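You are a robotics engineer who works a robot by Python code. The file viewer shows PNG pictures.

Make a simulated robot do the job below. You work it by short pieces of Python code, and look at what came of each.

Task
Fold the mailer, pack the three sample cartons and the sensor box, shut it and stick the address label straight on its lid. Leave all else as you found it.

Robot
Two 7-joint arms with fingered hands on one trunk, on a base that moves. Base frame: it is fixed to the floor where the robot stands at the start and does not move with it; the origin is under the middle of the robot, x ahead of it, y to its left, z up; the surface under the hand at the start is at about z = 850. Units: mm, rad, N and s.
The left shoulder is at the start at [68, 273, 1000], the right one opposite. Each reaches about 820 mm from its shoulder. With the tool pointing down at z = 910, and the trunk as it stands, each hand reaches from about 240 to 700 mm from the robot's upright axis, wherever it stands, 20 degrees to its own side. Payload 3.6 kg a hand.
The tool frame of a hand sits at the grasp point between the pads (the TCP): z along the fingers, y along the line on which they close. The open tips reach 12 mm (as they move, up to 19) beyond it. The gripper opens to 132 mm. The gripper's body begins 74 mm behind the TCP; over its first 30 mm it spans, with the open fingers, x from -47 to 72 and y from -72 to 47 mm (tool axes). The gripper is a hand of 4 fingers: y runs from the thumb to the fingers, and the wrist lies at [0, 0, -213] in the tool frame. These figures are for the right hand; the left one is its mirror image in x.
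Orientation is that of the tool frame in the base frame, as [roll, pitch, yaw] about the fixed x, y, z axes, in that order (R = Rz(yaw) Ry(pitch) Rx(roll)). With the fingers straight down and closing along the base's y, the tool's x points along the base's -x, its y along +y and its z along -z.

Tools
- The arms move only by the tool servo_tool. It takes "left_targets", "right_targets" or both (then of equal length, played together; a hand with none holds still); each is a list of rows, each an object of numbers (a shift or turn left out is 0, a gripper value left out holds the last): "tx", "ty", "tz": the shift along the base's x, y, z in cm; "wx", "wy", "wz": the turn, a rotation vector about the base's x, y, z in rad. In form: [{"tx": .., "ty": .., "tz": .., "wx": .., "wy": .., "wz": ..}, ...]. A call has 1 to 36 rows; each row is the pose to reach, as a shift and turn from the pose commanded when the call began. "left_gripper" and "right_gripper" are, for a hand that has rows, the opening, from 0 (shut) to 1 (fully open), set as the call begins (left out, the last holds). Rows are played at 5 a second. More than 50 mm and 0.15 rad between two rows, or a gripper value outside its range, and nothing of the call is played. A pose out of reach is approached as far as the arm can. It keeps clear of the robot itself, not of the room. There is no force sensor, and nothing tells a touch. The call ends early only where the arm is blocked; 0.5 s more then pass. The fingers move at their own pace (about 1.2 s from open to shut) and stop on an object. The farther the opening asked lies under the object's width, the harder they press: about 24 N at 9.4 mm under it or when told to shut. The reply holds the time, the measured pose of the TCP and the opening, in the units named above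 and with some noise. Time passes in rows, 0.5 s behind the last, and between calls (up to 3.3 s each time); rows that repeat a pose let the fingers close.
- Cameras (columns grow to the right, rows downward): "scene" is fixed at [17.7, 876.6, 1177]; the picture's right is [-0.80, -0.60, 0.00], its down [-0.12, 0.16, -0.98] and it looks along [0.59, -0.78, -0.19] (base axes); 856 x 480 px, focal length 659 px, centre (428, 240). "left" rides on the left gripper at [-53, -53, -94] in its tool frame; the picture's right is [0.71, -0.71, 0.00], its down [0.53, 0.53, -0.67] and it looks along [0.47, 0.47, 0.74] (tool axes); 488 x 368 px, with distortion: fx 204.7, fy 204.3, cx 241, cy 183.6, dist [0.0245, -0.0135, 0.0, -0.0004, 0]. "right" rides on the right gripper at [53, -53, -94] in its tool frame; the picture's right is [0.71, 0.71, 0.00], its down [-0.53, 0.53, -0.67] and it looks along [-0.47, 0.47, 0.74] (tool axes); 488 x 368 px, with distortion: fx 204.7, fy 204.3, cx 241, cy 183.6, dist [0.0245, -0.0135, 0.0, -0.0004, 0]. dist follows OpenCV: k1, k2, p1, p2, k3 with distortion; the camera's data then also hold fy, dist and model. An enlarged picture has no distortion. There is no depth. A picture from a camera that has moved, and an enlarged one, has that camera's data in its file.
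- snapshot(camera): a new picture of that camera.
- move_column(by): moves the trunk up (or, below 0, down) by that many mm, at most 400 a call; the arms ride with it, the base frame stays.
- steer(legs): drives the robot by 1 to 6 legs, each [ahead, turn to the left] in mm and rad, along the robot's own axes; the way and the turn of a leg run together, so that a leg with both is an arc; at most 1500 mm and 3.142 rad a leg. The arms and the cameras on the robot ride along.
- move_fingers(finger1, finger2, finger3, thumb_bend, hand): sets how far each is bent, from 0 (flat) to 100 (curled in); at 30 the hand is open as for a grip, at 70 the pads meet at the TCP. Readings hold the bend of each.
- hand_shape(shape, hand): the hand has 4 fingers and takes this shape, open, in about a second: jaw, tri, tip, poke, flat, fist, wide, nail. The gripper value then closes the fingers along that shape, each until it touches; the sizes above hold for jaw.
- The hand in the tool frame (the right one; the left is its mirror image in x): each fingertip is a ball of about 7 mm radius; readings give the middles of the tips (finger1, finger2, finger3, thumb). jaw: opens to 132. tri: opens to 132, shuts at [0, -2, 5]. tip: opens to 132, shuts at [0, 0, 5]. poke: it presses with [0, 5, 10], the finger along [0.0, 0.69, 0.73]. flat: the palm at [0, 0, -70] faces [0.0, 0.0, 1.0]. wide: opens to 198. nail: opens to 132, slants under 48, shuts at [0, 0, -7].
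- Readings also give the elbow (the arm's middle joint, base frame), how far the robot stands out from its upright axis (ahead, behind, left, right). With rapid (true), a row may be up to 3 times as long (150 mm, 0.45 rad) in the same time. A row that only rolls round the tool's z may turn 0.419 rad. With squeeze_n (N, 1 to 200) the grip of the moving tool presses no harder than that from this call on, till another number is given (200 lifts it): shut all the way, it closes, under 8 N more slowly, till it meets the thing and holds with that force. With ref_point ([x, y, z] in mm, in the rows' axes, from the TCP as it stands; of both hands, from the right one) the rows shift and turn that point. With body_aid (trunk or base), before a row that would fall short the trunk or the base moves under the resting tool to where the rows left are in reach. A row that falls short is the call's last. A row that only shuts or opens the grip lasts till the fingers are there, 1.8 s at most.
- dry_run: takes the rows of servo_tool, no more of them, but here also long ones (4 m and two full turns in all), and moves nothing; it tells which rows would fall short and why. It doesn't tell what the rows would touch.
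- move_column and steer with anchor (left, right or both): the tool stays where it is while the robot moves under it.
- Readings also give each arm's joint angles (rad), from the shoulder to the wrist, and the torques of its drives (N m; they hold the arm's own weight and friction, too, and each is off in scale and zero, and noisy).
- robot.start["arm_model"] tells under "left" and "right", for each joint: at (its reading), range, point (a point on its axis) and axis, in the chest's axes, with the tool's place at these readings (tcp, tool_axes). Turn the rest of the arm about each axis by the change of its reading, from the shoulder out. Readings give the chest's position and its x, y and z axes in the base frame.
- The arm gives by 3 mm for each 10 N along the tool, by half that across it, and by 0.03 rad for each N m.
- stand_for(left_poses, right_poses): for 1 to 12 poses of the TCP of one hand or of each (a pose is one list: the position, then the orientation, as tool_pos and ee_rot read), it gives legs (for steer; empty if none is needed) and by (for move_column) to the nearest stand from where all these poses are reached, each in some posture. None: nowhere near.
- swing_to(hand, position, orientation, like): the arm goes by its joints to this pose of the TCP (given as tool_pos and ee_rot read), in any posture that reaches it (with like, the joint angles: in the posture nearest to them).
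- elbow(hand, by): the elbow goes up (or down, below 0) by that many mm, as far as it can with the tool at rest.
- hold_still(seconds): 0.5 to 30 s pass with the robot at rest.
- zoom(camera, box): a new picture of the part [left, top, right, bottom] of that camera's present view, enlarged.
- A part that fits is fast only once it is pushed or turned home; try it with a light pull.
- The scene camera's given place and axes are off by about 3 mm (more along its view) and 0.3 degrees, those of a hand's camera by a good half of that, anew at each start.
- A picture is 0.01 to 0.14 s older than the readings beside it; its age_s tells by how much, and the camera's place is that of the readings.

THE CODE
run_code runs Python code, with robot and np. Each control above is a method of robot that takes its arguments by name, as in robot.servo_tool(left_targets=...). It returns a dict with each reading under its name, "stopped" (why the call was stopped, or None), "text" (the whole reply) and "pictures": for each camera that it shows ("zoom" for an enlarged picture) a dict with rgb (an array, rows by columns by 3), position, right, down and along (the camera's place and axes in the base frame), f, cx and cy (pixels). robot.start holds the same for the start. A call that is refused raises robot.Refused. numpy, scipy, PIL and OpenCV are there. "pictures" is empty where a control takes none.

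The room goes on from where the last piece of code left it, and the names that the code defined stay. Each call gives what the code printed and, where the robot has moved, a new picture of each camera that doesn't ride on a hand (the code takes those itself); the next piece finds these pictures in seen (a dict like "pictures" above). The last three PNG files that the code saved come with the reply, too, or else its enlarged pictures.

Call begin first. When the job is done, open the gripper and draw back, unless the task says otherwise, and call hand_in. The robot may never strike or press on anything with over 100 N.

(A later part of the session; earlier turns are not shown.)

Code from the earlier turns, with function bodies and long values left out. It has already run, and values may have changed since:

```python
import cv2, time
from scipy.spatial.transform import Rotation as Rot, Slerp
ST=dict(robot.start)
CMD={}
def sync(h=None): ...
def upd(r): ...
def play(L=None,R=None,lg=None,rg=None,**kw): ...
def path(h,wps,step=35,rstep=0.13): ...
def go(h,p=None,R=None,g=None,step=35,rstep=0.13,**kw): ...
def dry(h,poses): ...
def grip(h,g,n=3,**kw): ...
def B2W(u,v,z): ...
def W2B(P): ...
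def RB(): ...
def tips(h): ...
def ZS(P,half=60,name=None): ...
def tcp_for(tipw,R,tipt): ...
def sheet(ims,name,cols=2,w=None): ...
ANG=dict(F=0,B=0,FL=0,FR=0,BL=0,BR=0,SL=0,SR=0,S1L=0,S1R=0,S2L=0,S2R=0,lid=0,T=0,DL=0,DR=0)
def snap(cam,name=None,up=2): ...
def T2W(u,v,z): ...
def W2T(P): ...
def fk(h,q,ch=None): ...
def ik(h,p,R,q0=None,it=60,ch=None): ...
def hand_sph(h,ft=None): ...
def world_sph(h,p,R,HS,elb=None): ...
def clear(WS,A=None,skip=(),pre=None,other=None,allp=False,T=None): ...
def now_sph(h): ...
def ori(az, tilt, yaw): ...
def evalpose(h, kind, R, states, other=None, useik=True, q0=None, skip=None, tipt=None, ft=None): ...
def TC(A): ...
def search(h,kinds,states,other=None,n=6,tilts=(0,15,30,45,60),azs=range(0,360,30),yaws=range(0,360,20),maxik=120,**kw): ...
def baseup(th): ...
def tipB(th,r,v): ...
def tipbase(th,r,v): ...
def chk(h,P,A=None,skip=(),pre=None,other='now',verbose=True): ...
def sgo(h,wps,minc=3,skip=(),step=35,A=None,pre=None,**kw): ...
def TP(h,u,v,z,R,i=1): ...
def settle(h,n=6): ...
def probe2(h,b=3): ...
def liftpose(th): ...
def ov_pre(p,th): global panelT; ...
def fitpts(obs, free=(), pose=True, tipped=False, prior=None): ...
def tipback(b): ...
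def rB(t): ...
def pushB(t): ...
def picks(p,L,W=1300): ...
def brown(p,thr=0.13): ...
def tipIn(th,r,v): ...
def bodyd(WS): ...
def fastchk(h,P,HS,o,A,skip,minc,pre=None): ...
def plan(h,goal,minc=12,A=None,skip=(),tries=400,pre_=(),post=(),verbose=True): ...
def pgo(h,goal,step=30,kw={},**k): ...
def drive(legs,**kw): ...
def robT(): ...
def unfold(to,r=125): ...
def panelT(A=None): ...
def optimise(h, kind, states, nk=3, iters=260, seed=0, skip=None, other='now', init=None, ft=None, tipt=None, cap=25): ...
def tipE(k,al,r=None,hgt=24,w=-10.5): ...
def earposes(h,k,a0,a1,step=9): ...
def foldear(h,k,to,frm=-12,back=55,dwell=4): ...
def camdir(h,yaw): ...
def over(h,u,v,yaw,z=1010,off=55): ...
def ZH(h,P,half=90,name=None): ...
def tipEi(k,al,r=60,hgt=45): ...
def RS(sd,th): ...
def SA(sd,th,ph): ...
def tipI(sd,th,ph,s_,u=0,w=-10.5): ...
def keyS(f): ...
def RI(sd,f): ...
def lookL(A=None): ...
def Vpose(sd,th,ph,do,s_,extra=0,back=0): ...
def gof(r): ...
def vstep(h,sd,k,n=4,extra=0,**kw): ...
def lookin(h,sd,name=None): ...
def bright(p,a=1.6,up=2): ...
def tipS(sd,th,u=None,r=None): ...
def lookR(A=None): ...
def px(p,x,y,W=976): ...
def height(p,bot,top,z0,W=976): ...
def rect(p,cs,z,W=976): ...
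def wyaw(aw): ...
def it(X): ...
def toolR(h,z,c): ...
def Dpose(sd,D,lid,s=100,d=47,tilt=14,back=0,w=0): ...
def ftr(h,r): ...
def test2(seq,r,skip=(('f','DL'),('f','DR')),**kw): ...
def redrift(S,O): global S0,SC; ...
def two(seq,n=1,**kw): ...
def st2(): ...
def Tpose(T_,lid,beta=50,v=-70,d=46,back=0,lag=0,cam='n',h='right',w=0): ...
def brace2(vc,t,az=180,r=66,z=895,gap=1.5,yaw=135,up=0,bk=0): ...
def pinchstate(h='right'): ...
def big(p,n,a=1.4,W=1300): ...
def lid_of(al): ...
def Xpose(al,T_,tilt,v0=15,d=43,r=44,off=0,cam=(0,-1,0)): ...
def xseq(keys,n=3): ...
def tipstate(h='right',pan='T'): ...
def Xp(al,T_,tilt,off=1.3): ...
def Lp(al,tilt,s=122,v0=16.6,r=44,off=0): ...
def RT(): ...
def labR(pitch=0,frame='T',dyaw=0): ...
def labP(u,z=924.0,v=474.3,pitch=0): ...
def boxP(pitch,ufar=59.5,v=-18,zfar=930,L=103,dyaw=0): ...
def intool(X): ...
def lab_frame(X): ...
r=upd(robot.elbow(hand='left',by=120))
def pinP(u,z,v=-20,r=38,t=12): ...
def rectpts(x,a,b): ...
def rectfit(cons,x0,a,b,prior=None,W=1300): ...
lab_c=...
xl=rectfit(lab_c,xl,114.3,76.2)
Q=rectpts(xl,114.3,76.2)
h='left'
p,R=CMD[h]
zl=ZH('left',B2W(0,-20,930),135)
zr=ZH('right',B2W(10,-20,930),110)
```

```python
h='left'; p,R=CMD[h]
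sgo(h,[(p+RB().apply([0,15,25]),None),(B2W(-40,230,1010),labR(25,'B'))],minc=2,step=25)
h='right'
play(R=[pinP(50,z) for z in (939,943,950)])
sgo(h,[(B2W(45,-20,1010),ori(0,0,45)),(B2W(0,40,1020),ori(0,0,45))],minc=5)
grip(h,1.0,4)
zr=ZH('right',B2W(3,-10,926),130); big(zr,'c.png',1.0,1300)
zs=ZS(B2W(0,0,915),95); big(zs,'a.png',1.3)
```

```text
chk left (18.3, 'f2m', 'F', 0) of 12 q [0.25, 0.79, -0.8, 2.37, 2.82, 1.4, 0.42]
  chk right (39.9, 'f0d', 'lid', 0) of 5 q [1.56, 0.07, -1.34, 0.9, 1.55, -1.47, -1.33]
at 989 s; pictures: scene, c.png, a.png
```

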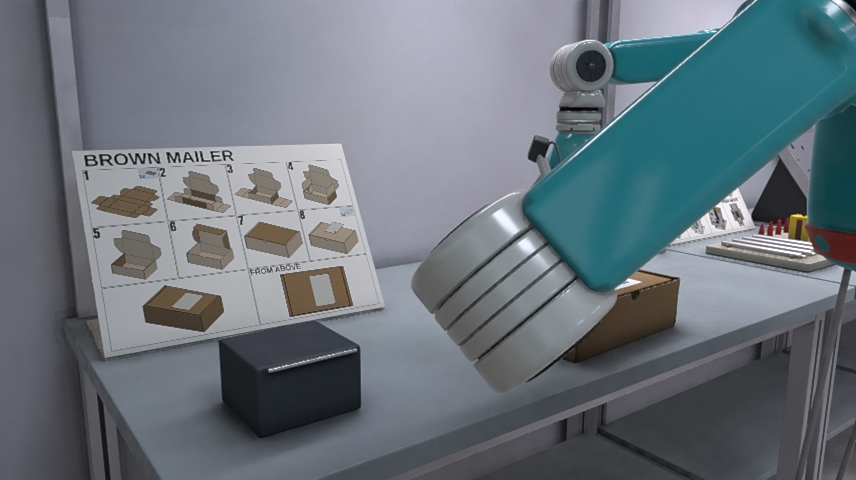

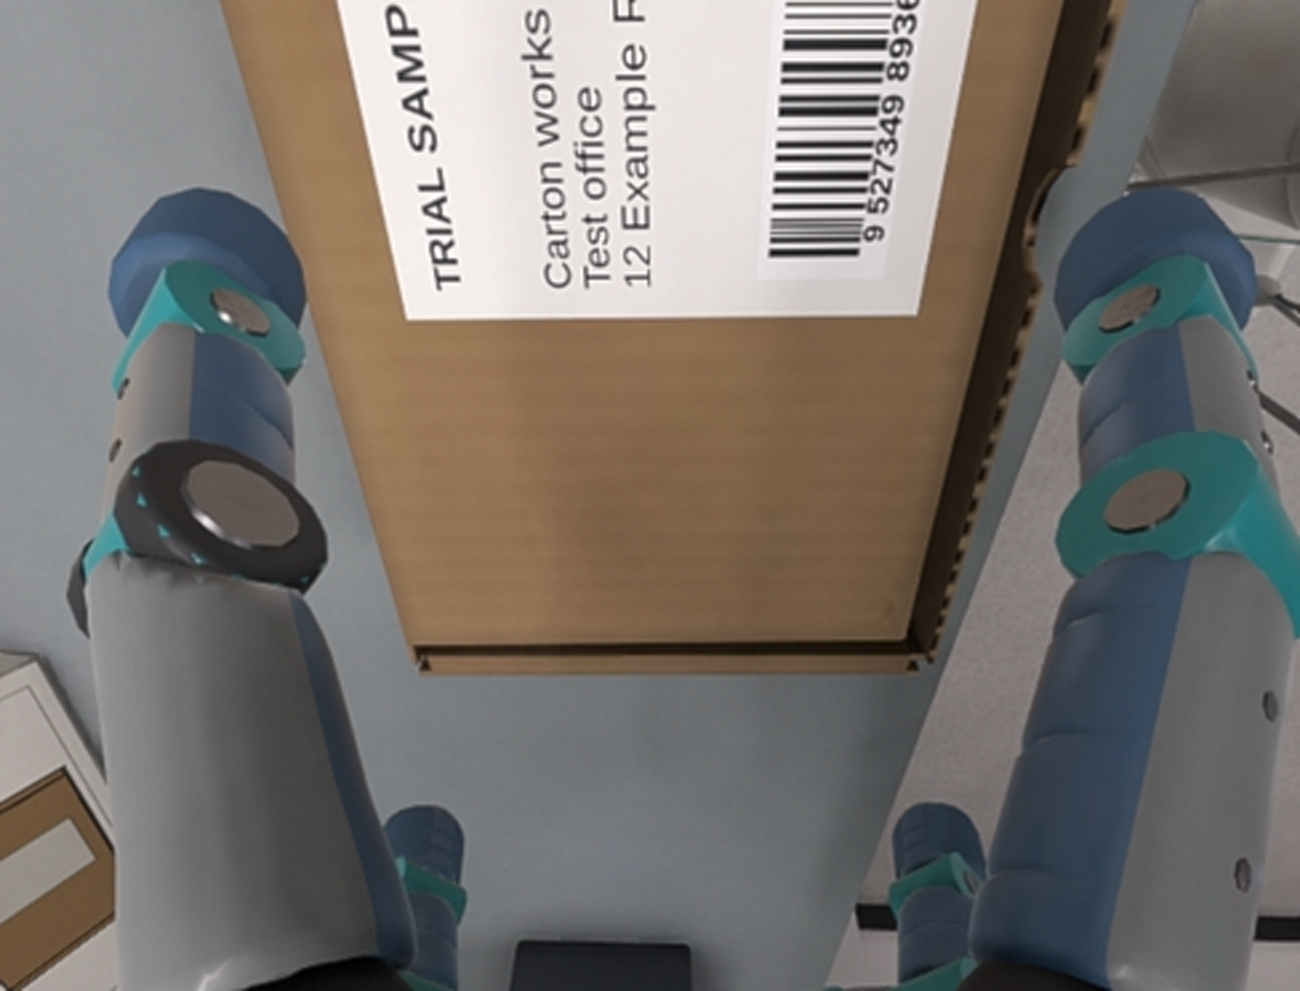

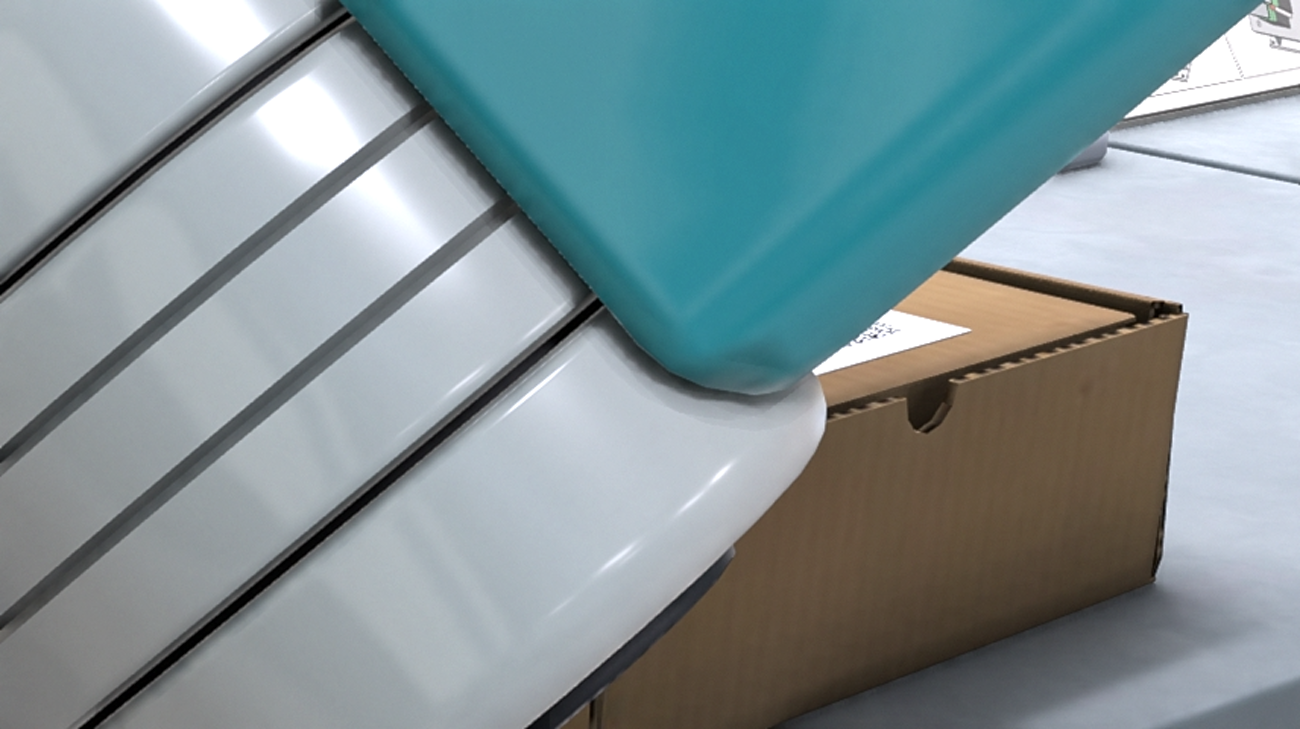

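```python
h='left'
sgo(h,[(B2W(40,300,1110),labR(25,'B'))],minc=10)
r=upd(robot.elbow(hand='left',by=220)); print(r['stopped'],np.round(ST['left_joint angles'],1),W2T(ST['left_elbow'])); sync('left')
sgo('right',[(B2W(0,-65,1020),ori(0,0,45))],minc=10)
zr=ZH('right',B2W(3,-25,926),135); big(zr,'c.png',1.0,1300)
zs=ZS(B2W(0,0,915),95); big(zs,'a.png',1.3)
```

```text
ik fails at 0 [0.0, 0.34, -0.36, 2.36, 2.84, 1.25, -0.2]
Traceback (most recent call last):
  File "code206", line 2, in <module>
    sgo(h,[(B2W(40,300,1110),labR(25,'B'))],minc=10)
    ~~~^^^^^^^^^^^^^^^^^^^^^^^^^^^^^^^^^^^^^^^^^^^^^
  File "code43", line 17, in sgo
    if w[0]<minc: raise RuntimeError('clearance '+str(w))
                  ^^^^^^^^^^^^^^^^^^^^^^^^^^^^^^^^^^^^^^^
RuntimeError: clearance (-99, 'ik', 0)
at 989 s; pictures: none, as the robot has not moved
```

```python
h='left'
sgo('right',[(B2W(0,-65,1020),ori(0,0,45))],minc=10)
P=path(h,[(B2W(40,290,1110),labR(25,'B'))],25); t=dry(h,P); print(t[:200])
if t.startswith('every'):
    play(L=P); print(np.round(ST['left_joint angles'],1))
    p,R=B2W(20,300,1110),ori(0,0,180)
    ql,e,_=ik(h,p,R,[1.45,1.0,-1.5,1.5,1.7,-1.3,-1.0],it=200); print(np.round(ql,1),e)
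    # follow the joint-space way in my own model first
    q0=np.array(ST['left_joint angles']); HS=hand_sph(h); o=now_sph('right')
    for f in np.linspace(0,1,9):
        pp,RR,PP,_=fk(h,q0+(ql-q0)*f); c=clear(world_sph(h,pp,Rot.from_matrix(RR),HS,PP[3]),ANG,other=o); print(round(f,2),W2B(pp).round(0),round(c[0]),c[1],c[2])
zr=ZH('right',B2W(3,-25,926),135); big(zr,'c.png',1.0,1300)
```

```text
chk right (75.7, 'f3d', 'S1R', 2) of 3 q [1.49, 0.42, -1.37, 1.27, 1.56, -1.45, -1.3]
left hand would fall short: row 1, 2, 3, 4, 5, 6 (row 1: joint 5 at its end (1 is at the shoulder); short by 6.0 mm and 0.0 rad; another posture of the arm reaches the last pose; with body_aid the rob
at 990 s; pictures: scene, c.png
```

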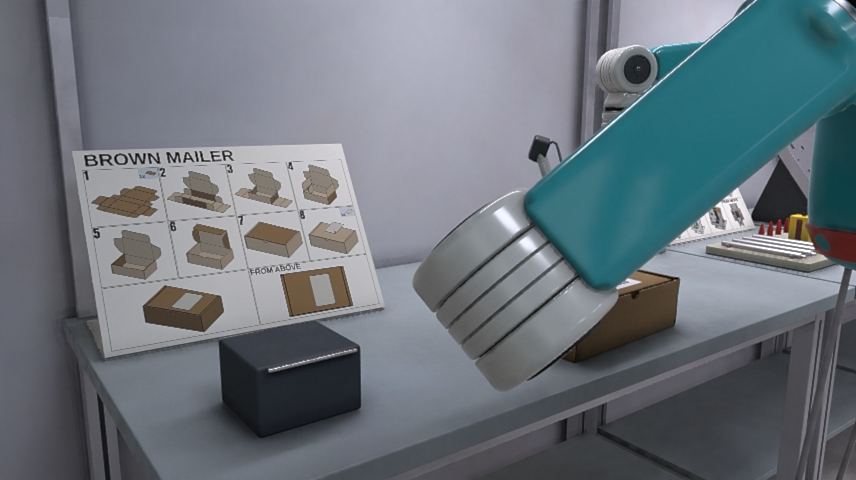

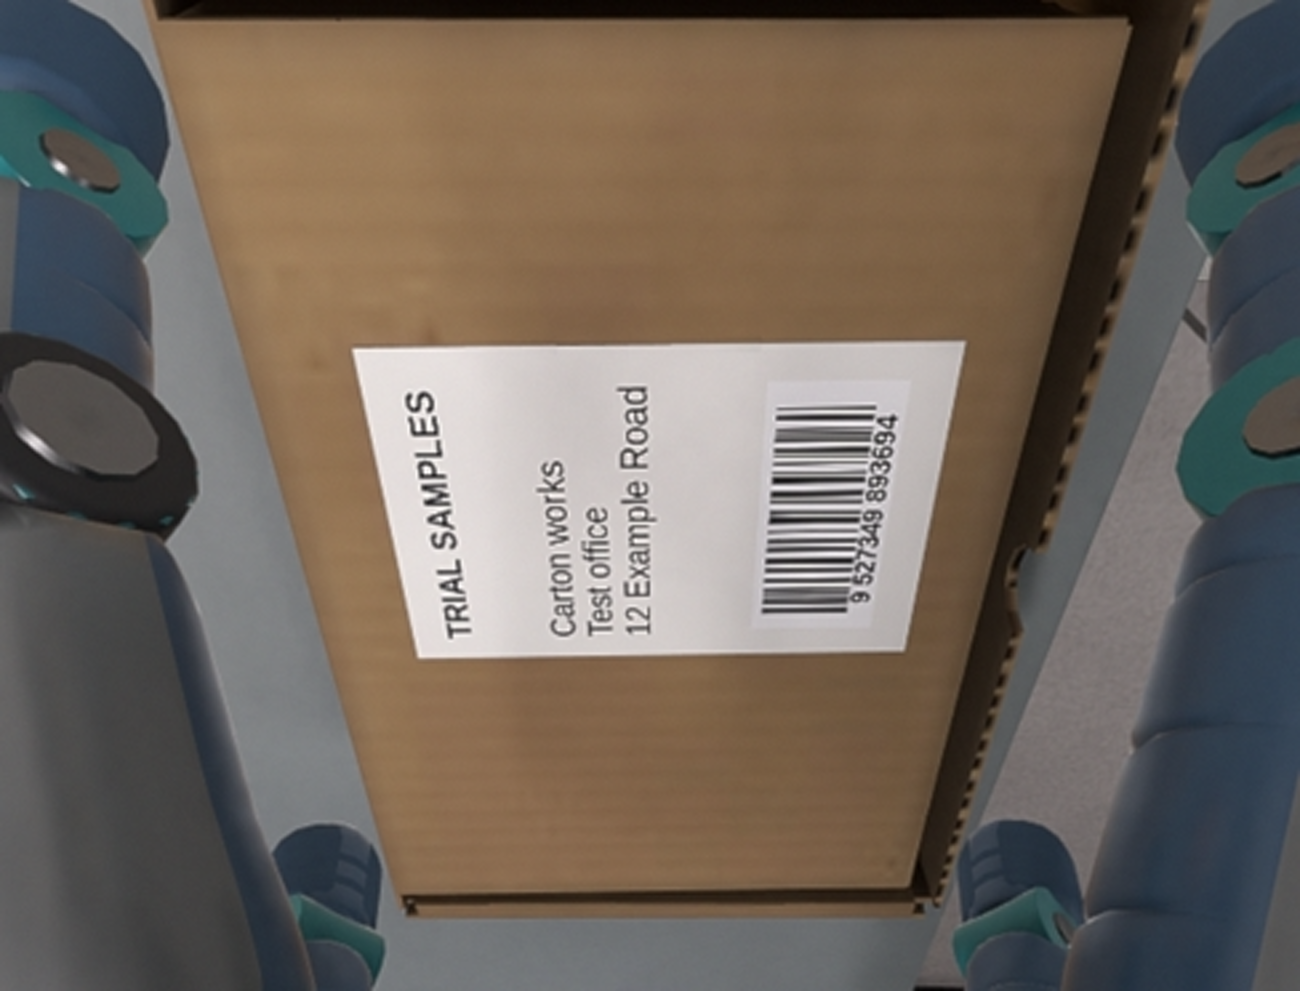

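```python
def labmeas(lidc,labc):
    H=cv2.getPerspectiveTransform(np.float32(lidc),np.float32([(75.5,-110.2),(-75.5,-110.2),(-75.5,110.2),(75.5,110.2)]))
    q=cv2.perspectiveTransform(np.float32([labc]),H)[0]; e=np.roll(q,-1,0)-q
    an=[(np.degrees(np.arctan2(d[1],d[0]))+45)%90-45 for d in e]
    print('corners',q.round(1).tolist(),'centre',q.mean(0),'sides',np.linalg.norm(e,axis=1),'skew',np.round(an,2))
labmeas([(159,19),(1131,17),(910,887),(402,896)],[(353,350),(965,341),(905,651),(418,658)])
h='left'
for tgt in [(B2W(20,260,1100),labR(5,'B')),(B2W(20,260,1100),labR(0,'B')),(B2W(40,260,1110),labR(-5,'B'))]:
    P=path(h,[tgt],25); print(dry(h,P)[:150])
```

```text
corners [[56.400001525878906, -57.20000076293945], [-59.400001525878906, -58.0], [-59.79999923706055, 18.5], [56.20000076293945, 18.600000381469727]] centre [ -1.7 -19.5] sides [115.9  76.5 116.1  75.8] skew [0.4 0.3 0.1 0.1]
every row is in reach
left fingertips at the last pose, as now bent (base frame): [[486.0, 240.0, 1111.0], [484.0, 241.0, 1087.0], [479.0, 218.0, 1088
every row is in reach
left fingertips at the last pose, as now bent (base frame): [[485.0, 241.0, 1111.0], [486.0, 240.0, 1087.0], [480.0, 218.0, 1088
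every row is in reach
left fingertips at the last pose, as now bent (base frame): [[503.0, 237.0, 1122.0], [506.0, 236.0, 1098.0], [500.0, 213.0, 1099
at 990 s; pictures: scene
```

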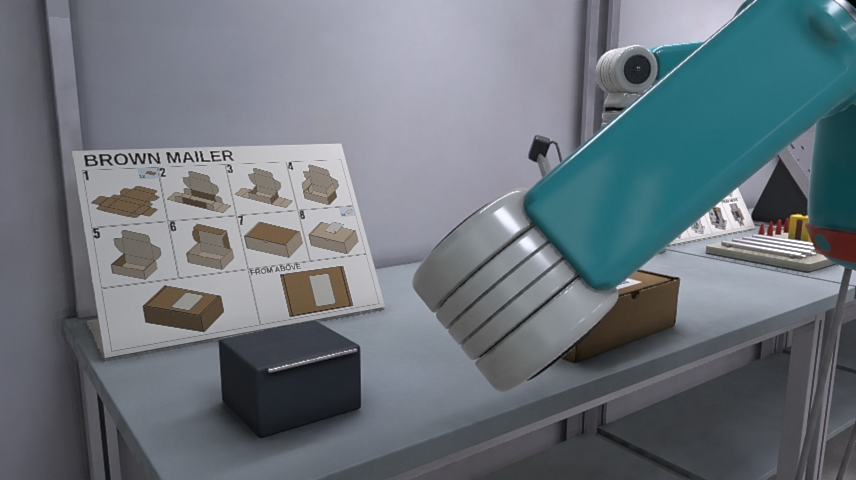

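```python
h='left'
play(L=path(h,[(B2W(40,270,1120),labR(-3,'B'))],25)); print(np.round(ST['left_joint angles'],1))
p,R=B2W(30,310,1110),ori(0,0,180)
ql,e,_=ik(h,p,R,[1.45,1.0,-1.5,1.5,1.7,-1.3,-1.0],it=200); print(np.round(ql,1),e)
q0=np.array(ST['left_joint angles']); HS=hand_sph(h); o=now_sph('right'); worst=999
for f in np.linspace(0,1,9):
    pp,RR,PP,_=fk(h,q0+(ql-q0)*f); c=clear(world_sph(h,pp,Rot.from_matrix(RR),HS,PP[3]),ANG,other=o); print(round(f,2),W2B(pp).round(0),round(c[0]),c[1],c[2]); worst=min(worst,c[0])
grip('right',gof(38),4)
```

```text
[ 0.4  1.  -0.8  2.2  2.5  1.2  0.7]
[ 1.5  1.2 -1.5  1.6  1.8 -1.4 -0.8] 0.0009660310590990725
0.0 [  45.  272. 1123.] 188 f1p printer
0.12 [  59.  196. 1155.] 184 f3p other:wrist
0.25 [  53.  130. 1165.] 130 f3m other:wrist
0.38 [  37.   87. 1154.] 94 f3m other:palm
0.5 [  22.   75. 1126.] 80 f3d other:palm
0.62 [  16.   96. 1095.] 96 f0d other:palm
0.75 [  19.  148. 1075.] 128 f3d S1L
0.88 [  27.  223. 1078.] 162 f1d S1L
1.0 [  30.  310. 1110.] 189 f3d printer
at 994 s; pictures: scene
```

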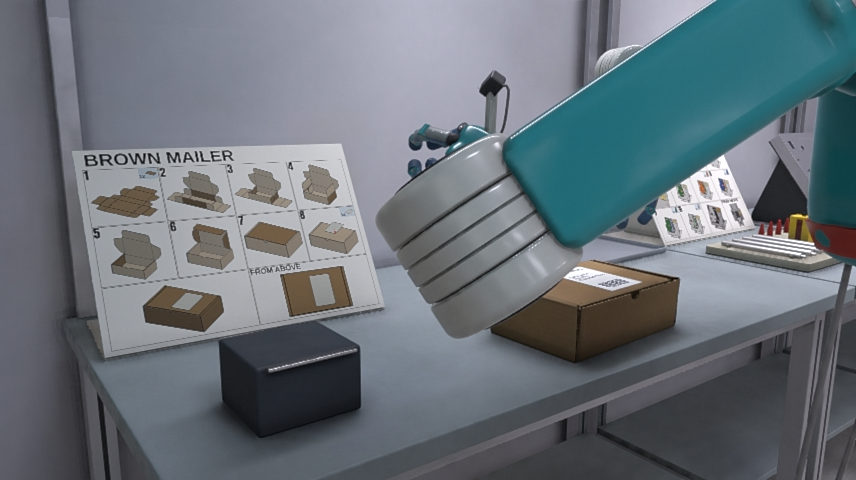

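```python
sgo('right',[(B2W(0,-220,1020),None)],minc=10)
try:
    r=upd(robot.swing_to(hand='left',position=[float(x) for x in p],orientation=[float(x) for x in R.as_euler('xyz')],like=[float(x) for x in ql])); print(r['stopped'],np.round(ST['left_joint angles'],2)); sync('left')
except robot.Refused as e: print('refused',e)
h='right'
def pressP(u,z,v=-19.5): return tcp_for(B2W(u,v,z),ori(0,0,45),[0,0,5]),ori(0,0,45)
sgo(h,[pressP(22,990),pressP(22,946)],minc=5)
t0=np.array(ST['right_joint torques'])
for z in (940,936,934,932,930.5):
    play(R=[pressP(22,z)]*2); print(z,W2B(tips(h))[:,2].round(1),(np.array(ST['right_joint torques'])-t0).round(1)[:3])
print(W2B(tips(h)))
zs=ZS(B2W(0,0,915),95); big(zs,'a.png',1.3)
```

```text
chk right (75.3, 'f0d', 'S1R', 0) of 5 q [1.38, 0.81, -1.37, 1.49, 1.56, -1.42, -1.48]
None [ 1.5  1.2 -1.4  1.6  1.8 -1.5 -0.8]
  chk right (7.1, 'f0d', 'lid', 7) of 8 q [1.43, 0.15, -1.41, 0.88, 1.5, -1.36, -1.43]
940 [937.4 938.1 938.8 938.9] [ 0.3  0.1 -0.1]
936 [935.  933.8 934.5 934.6] [-1.5 -0.4 -0.7]
934 [934.5 933.4 934.2 934.2] [-3.  -1.  -1.3]
932 [933.8 932.8 934.1 934. ] [-4.4 -2.2 -1.9]
930.5 [933.8 932.8 934.1 933.3] [-5.2 -3.3 -2.3]
[[ -5.9 -46.4 933.8]
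 [ -4.8   7.2 932.8]
 [ 47.5   6.4 934.1]
 [ 47.5 -46.2 933.3]]
at 1006 s; pictures: scene, a.png
```

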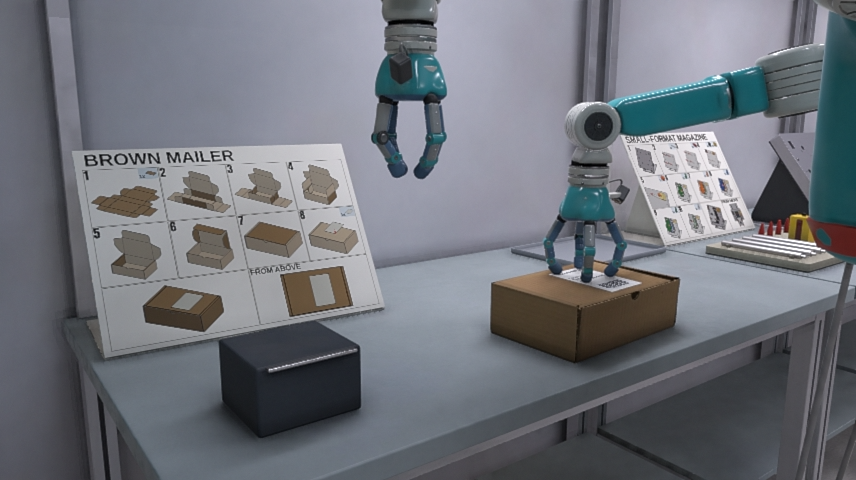

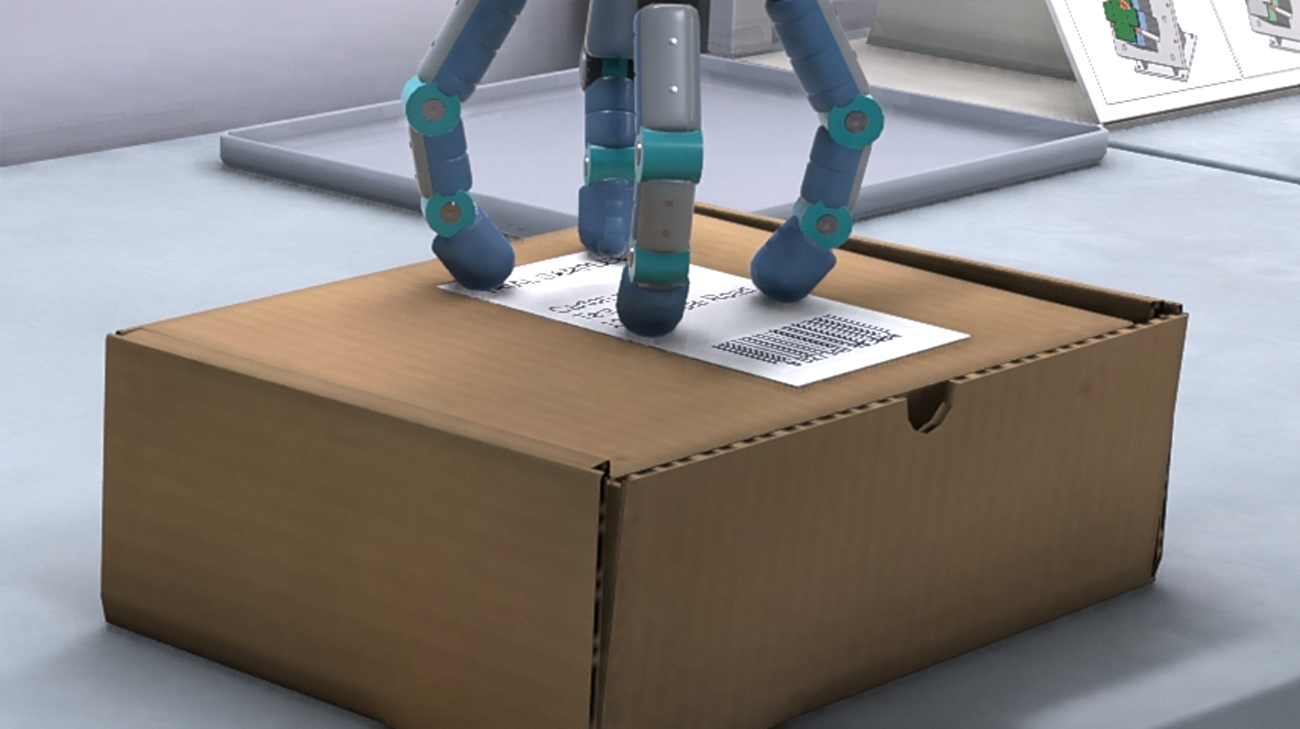

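```python
h='right'
def press(u,zs_=(938,935,933,931,929.5,928,926.5),lim=7.0,v=-19.5):
    play(R=[pressP(u,946,v)]*2); t0=np.array(ST['right_joint torques'])
    for z in zs_:
        play(R=[pressP(u,z,v)]*2); dt=np.array(ST['right_joint torques'])-t0
        if dt[0]<-lim or W2B(tips(h))[:,2].min()<928: break
    play(R=[pressP(u,z,v)]*5)
    print(u,'cmd',z,'tips',W2B(tips(h))[:,2].round(1),'dt',dt.round(1)[:3])
    play(R=[pressP(u,zz,v) for zz in (934,939,946)])
play(R=[pressP(22,928.5)]*6); print(W2B(tips(h))[:,2].round(1),(np.array(ST['right_joint torques'])-t0).round(1)[:3])
play(R=[pressP(22,zz) for zz in (934,939,946)])
press(1); press(-20)
zs=ZS(B2W(0,0,915),95); big(zs,'a.png',1.3)
```

```text
[933.4 933.2 933.7 934.3] [-6.7 -2.2 -2.9]
1 cmd 926.5 tips [933.3 933.3 934.3 932.5] dt [-8.  -1.5 -4.1]
-20 cmd 926.5 tips [932.7 932.6 933.7 932.8] dt [-6.8 -2.3 -3.9]
at 1023 s; pictures: scene, a.png
```

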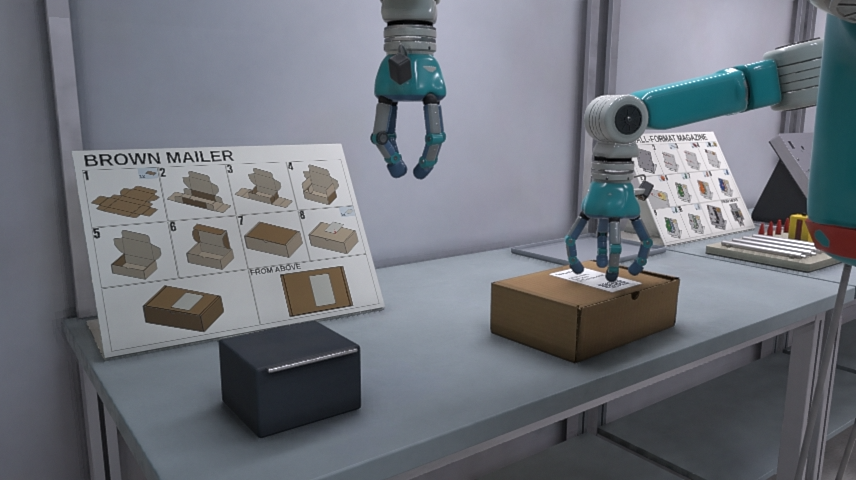

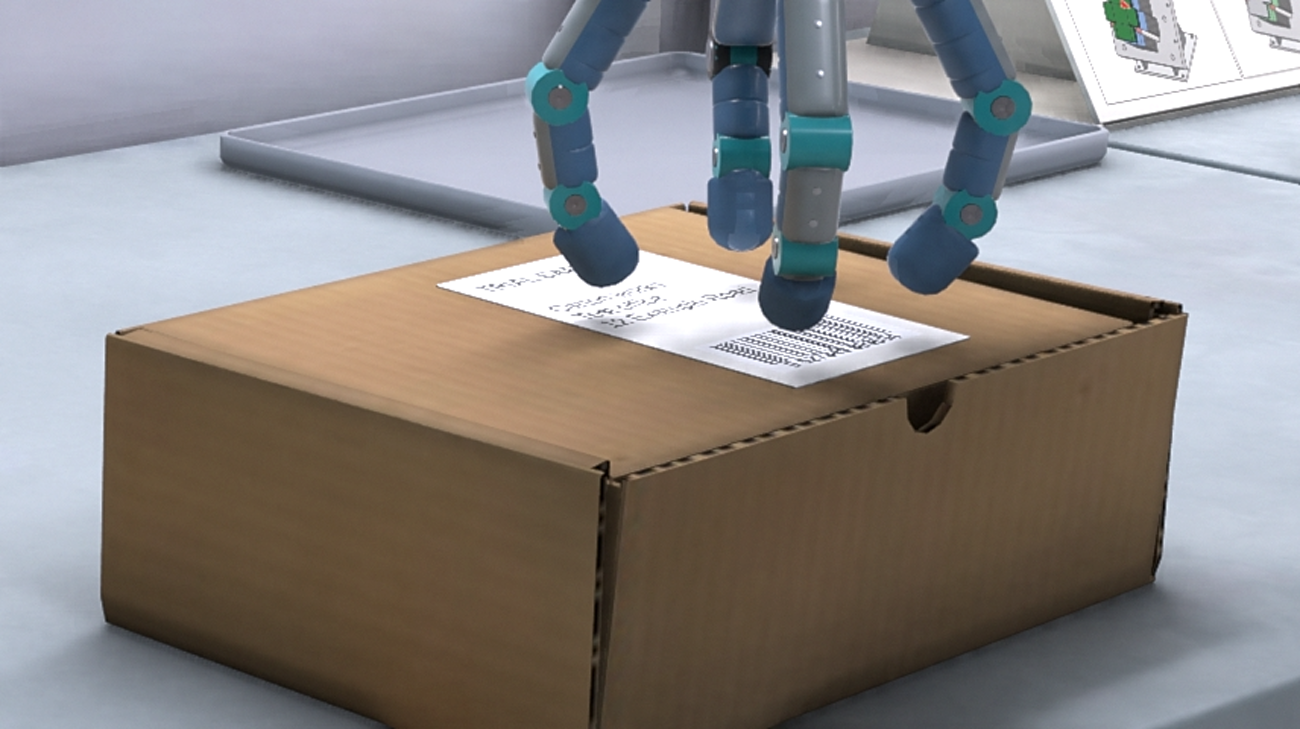

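```python
h='right'
grip(h,gof(45),3)
press(22,zs_=(938,934,931,928.5,927)); press(-20,zs_=(938,934,931,928.5,926.5))
grip(h,gof(16),5)
for u in (-36,1,38): press(u,zs_=(938,934,931,928.5,926.5))
sgo(h,[(B2W(30,-30,1000),None),(B2W(0,-65,1020),ori(0,0,45))],minc=5)
grip(h,1.0,5)
zr=ZH('right',B2W(3,-25,926),135); big(zr,'c.png',1.0,1300)
```

```text
22 cmd 927 tips [933.9 934.1 934.5 934.4] dt [-8.8 -2.5 -3.4]
-20 cmd 926.5 tips [932.7 932.9 933.9 933.9] dt [-7.3 -1.5 -4.4]
-36 cmd 926.5 tips [933.3 932.4 933.4 933. ] dt [-6.7 -1.4 -3.7]
1 cmd 926.5 tips [933.6 933.3 933.4 933.6] dt [-7.3 -1.7 -3.5]
38 cmd 928.5 tips [935.6 934.7 934.4 935.3] dt [-7.8 -3.2 -2.1]
  chk right (31.8, 'f3d', 'lid', 0) of 4 q [1.46, 0.41, -1.34, 1.27, 1.52, -1.47, -1.3]
at 1062 s; pictures: scene, c.png
```

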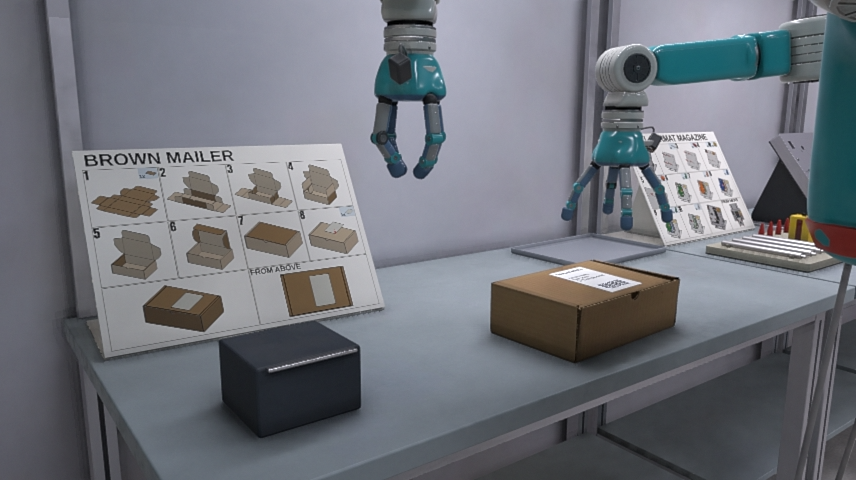

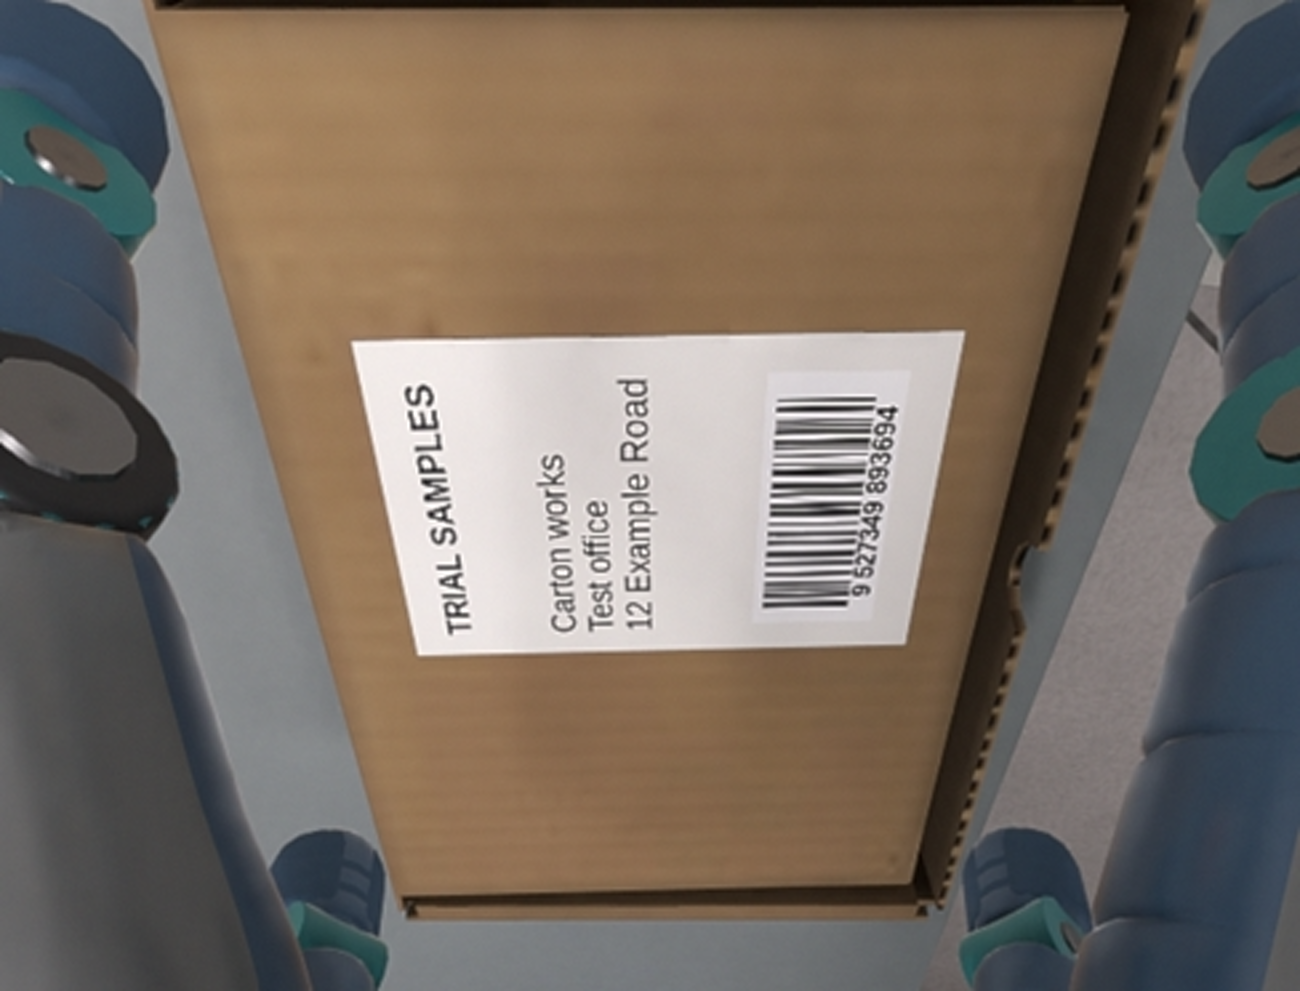

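```python
labmeas([(156,9),(1127,9),(913,884),(401,898)],[(351,341),(965,331),(905,644),(417,655)])
h='right'
grip(h,gof(36),4)
sgo(h,[pressP(1,990,-22),pressP(1,946,-22)],minc=5)
play(R=[pressP(1,z,-22) for z in (940,936,934,933,933)])
print(W2B(tips(h)).round(1))
play(R=[pressP(1,933,v) for v in (-21,-20,-19,-18,-17,-16,-15,-14,-14)])
print(W2B(tips(h)).round(1))
play(R=[pressP(1,z,-14) for z in (936,940,946)])
sgo(h,[(B2W(0,-20,1000),None),(B2W(0,-65,1020),ori(0,0,45))],minc=5)
grip(h,1.0,5)
zr=ZH('right',B2W(3,-25,926),135); big(zr,'c.png',1.0,1300)
```

```text
corners [[56.400001525878906, -57.599998474121094], [-59.400001525878906, -58.29999923706055], [-59.400001525878906, 18.200000762939453], [56.29999923706055, 18.600000381469727]] centre [ -1.5 -19.8] sides [115.9  76.5 115.6  76.1] skew [ 0.4 -0.1  0.2  0.1]
  chk right (7.6, 'f1d', 'lid', 3) of 4 q [1.4, 0.22, -1.41, 1.06, 1.47, -1.36, -1.33]
[[-25.3 -47.4 934.6]
 [-24.6   2.3 933.6]
 [ 24.7   2.8 935.3]
 [ 25.3 -46.7 935.2]]
[[-24.3 -40.3 932.8]
 [-23.6   9.4 931.7]
 [ 25.7   9.8 933.5]
 [ 26.3 -39.6 933.5]]
  chk right (31.5, 'f2d', 'lid', 0) of 4 q [1.48, 0.42, -1.36, 1.27, 1.55, -1.46, -1.3]
at 1073 s; pictures: scene, c.png
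```

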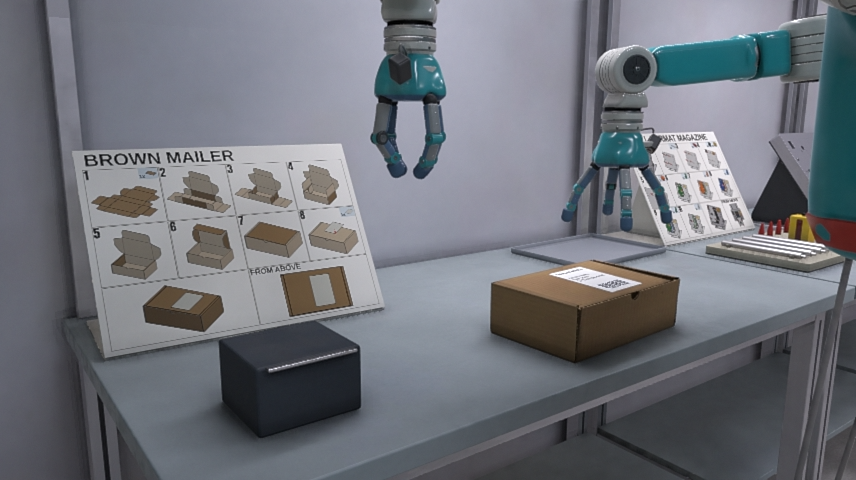

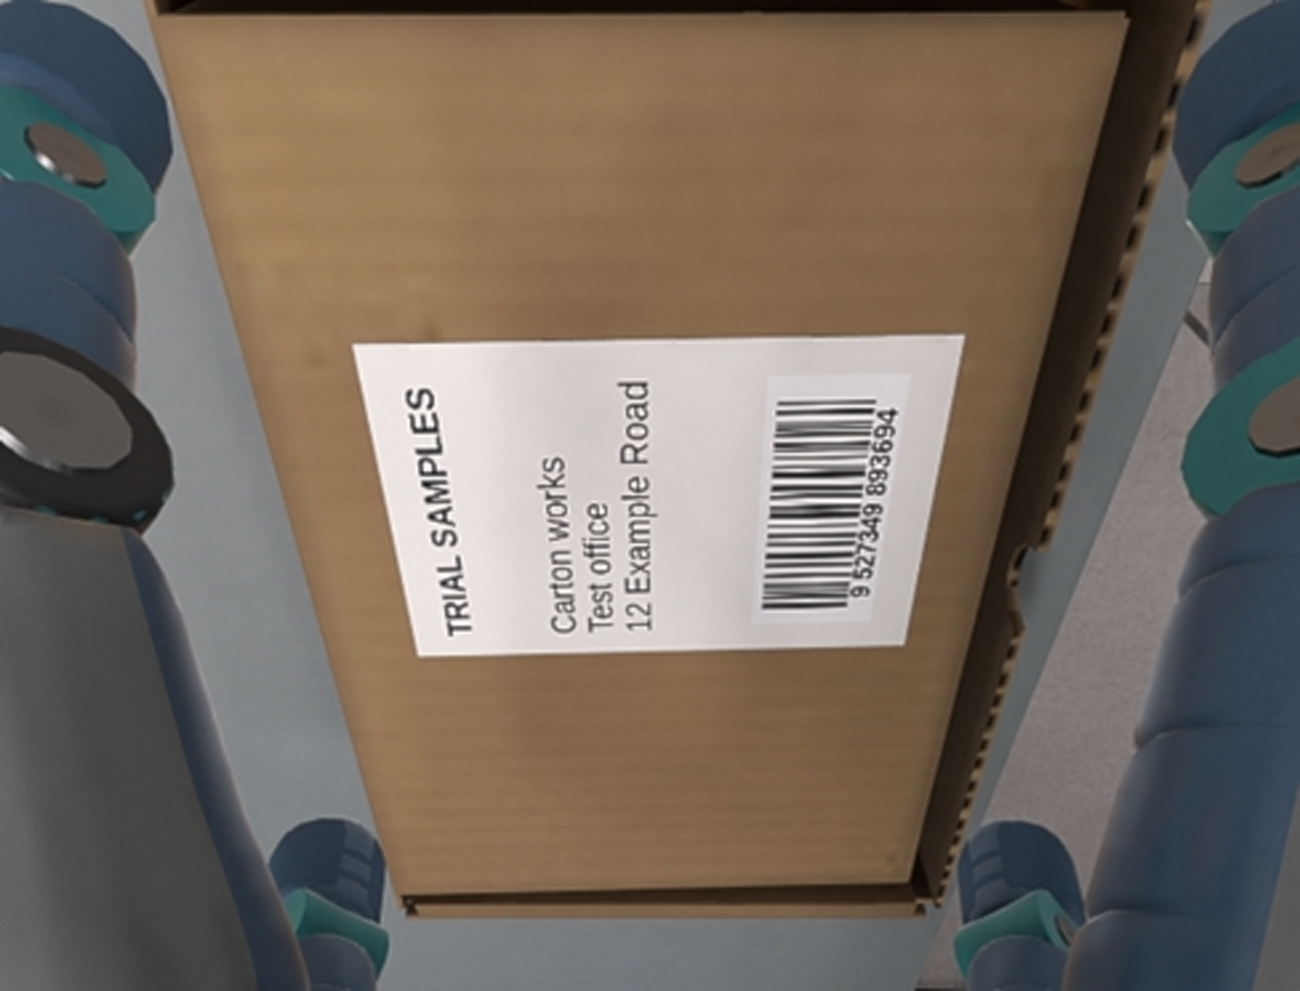

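```python
labmeas([(158,14),(1127,13),(910,882),(401,895)],[(353,344),(965,335),(904,645),(418,657)])
grip('left',1.0,2)
sgo('right',[(B2W(-40,-260,1060),ori(0,0,20)),(T2W(-170,-400,1070),ori(0,0,0))],minc=10)
sgo('left',[(T2W(-170,420,1120),ori(0,0,180))],minc=10)
upd(robot.hold_still(seconds=12))
pn=snap('scene'); p0=robot.start['pictures']['scene']['rgb']
sheet([p0,pn['rgb']],'a.png',1)
zs=ZS(B2W(0,0,900),100); big(zs,'b.png',1.3)
obs=None
zr=ZH('right',T2W(250,-430,860),260); big(zr,'c.png',1.0,900)
print(ST['left_grip_width'],ST['right_grip_width'])
```

```text
corners [[56.20000076293945, -57.5], [-59.70000076293945, -58.0], [-59.70000076293945, 18.399999618530273], [56.20000076293945, 19.200000762939453]] centre [ -1.7 -19.5] sides [115.9  76.4 115.9  76.7] skew [ 0.3 -0.   0.4  0. ]
  chk right (82.9, 'f2d', 'lid', 0) of 11 q [1.2, 1.51, -1.25, 2.0, 1.66, -1.39, -0.91]
  chk left (175.3, 'f3d', 'printer', 0) of 5 q [1.43, 1.68, -1.44, 2.0, 1.79, -1.4, -0.89]
130.5 131.1
at 1091 s; pictures: scene, a.png, b.png, c.png
```

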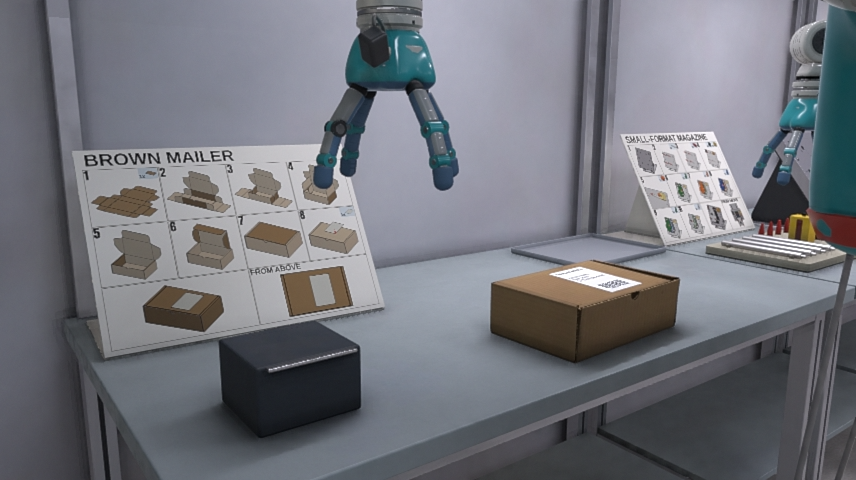

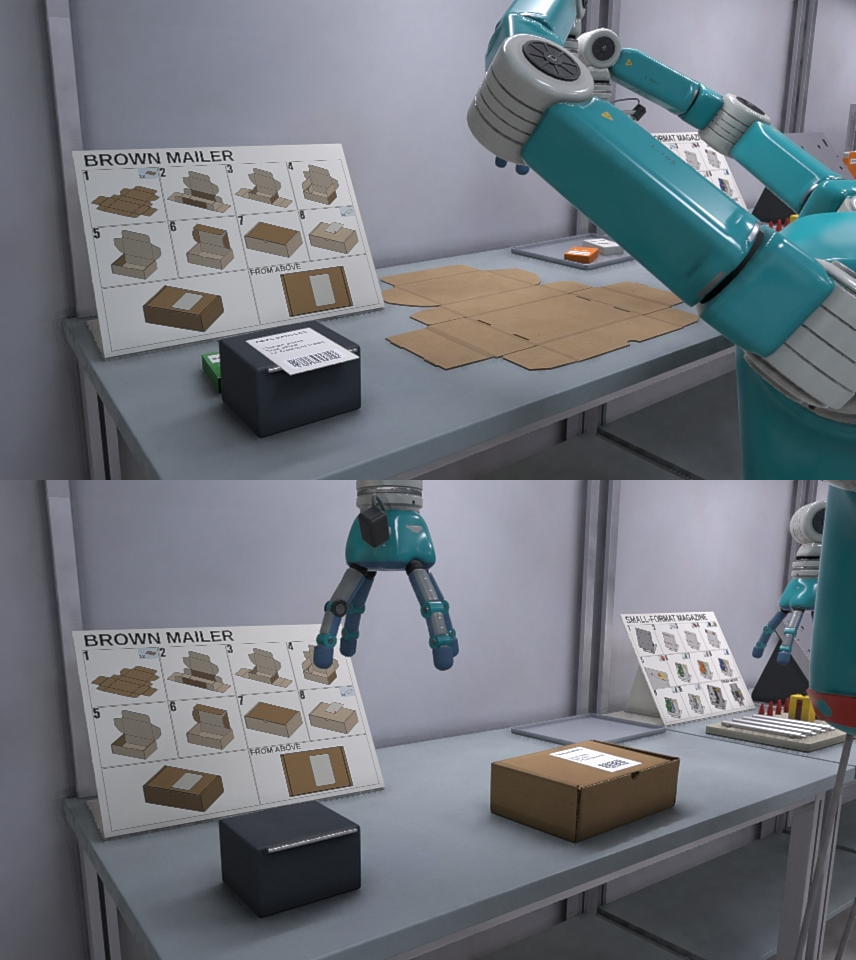

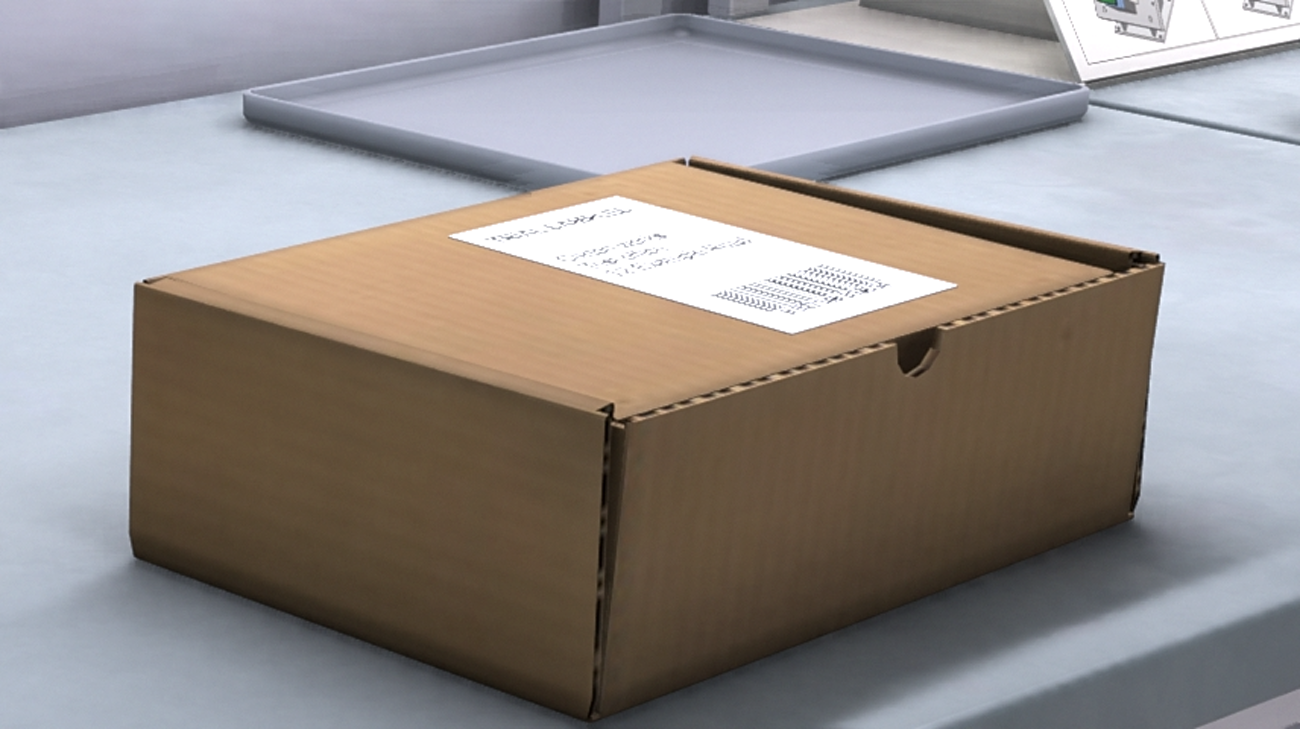

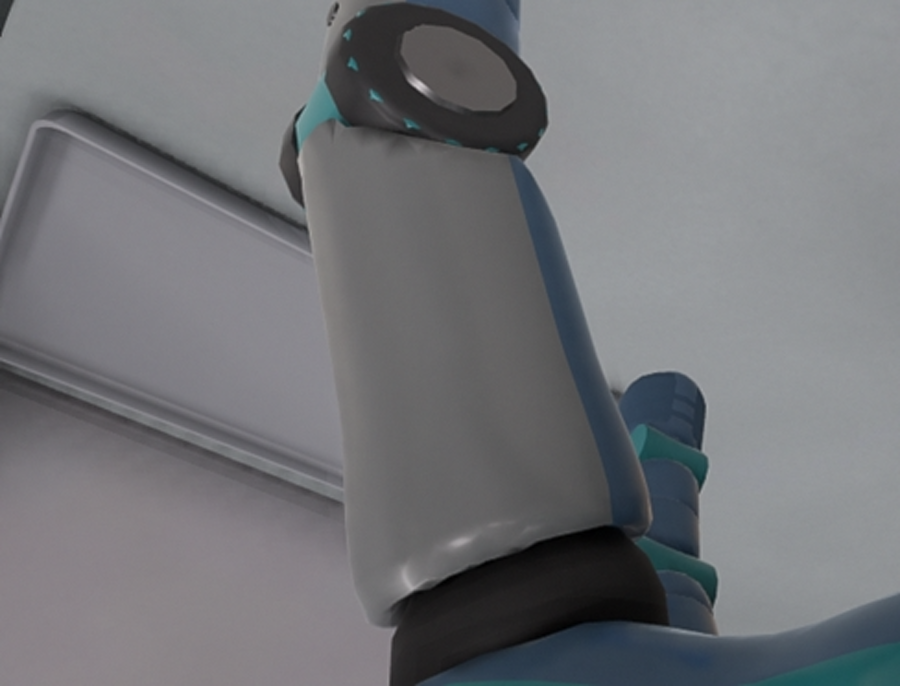

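```python
from PIL import Image
r = robot.hold_still(seconds=2)
print(r["text"][:900])
s = robot.snapshot(camera="scene")
Image.fromarray(s["pictures"]["scene"]["rgb"]).save("final_scene.png")
l = robot.snapshot(camera="left")
Image.fromarray(l["pictures"]["left"]["rgb"]).resize((976,736)).save("final_left.png")
rr = robot.snapshot(camera="right")
Image.fromarray(rr["pictures"]["right"]["rgb"]).resize((976,736)).save("final_right.png")
```

```text
time_s: 1093.2
left_tool_pos: [412.0, 404.9, 1116.4]
left_ee_rot: [3.136, 0.001, -0.215]
left_grip_width: 130.5
left_shape: jaw
left_bend: [30.0, 30.0, 30.0, 31.0]
left_fingertips: [[-73.1, 0.1, 4.4], [0.5, 72.5, 5.6], [72.7, -0.3, 5.5], [0.0, -71.4, 5.0]]
left_joint angles: [1.393, 1.679, -1.403, 1.993, 1.787, -1.401, -0.895]
left_joint torques: [7.37, 4.34, 5.72, -1.12, 0.03, -0.02, -0.12]
left_elbow: [208.1, 612.2, 1376.0]
right_tool_pos: [185.1, -382.4, 1069.6]
right_ee_rot: [-3.141, 0.008, 2.926]
right_grip_width: 131.1
right_shape: jaw
right_bend: [30.0, 30.0, 30.0, 29.0]
right_fingertips: [[73.1, 0.6, 6.1], [0.3, 72.8, 5.0], [-71.8, 0.1, 6.1], [0.1, -72.4, 5.4]]
right_joint angles: [1.176, 1.511, -1.229, 2.012, 1.644, -1.386, -0.895]
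right_joint torques: [11.94, 5.71, 6.91, 0.03, -0.08, -0.11, 0.04]
right_elbow: [-82.0, -480.0, 1334.4]
trunk travel left (down, up): [-552.0, 124.0]
at 1093 s; pictures: scene, final_scene.png, final_left.png, final_right.png
```

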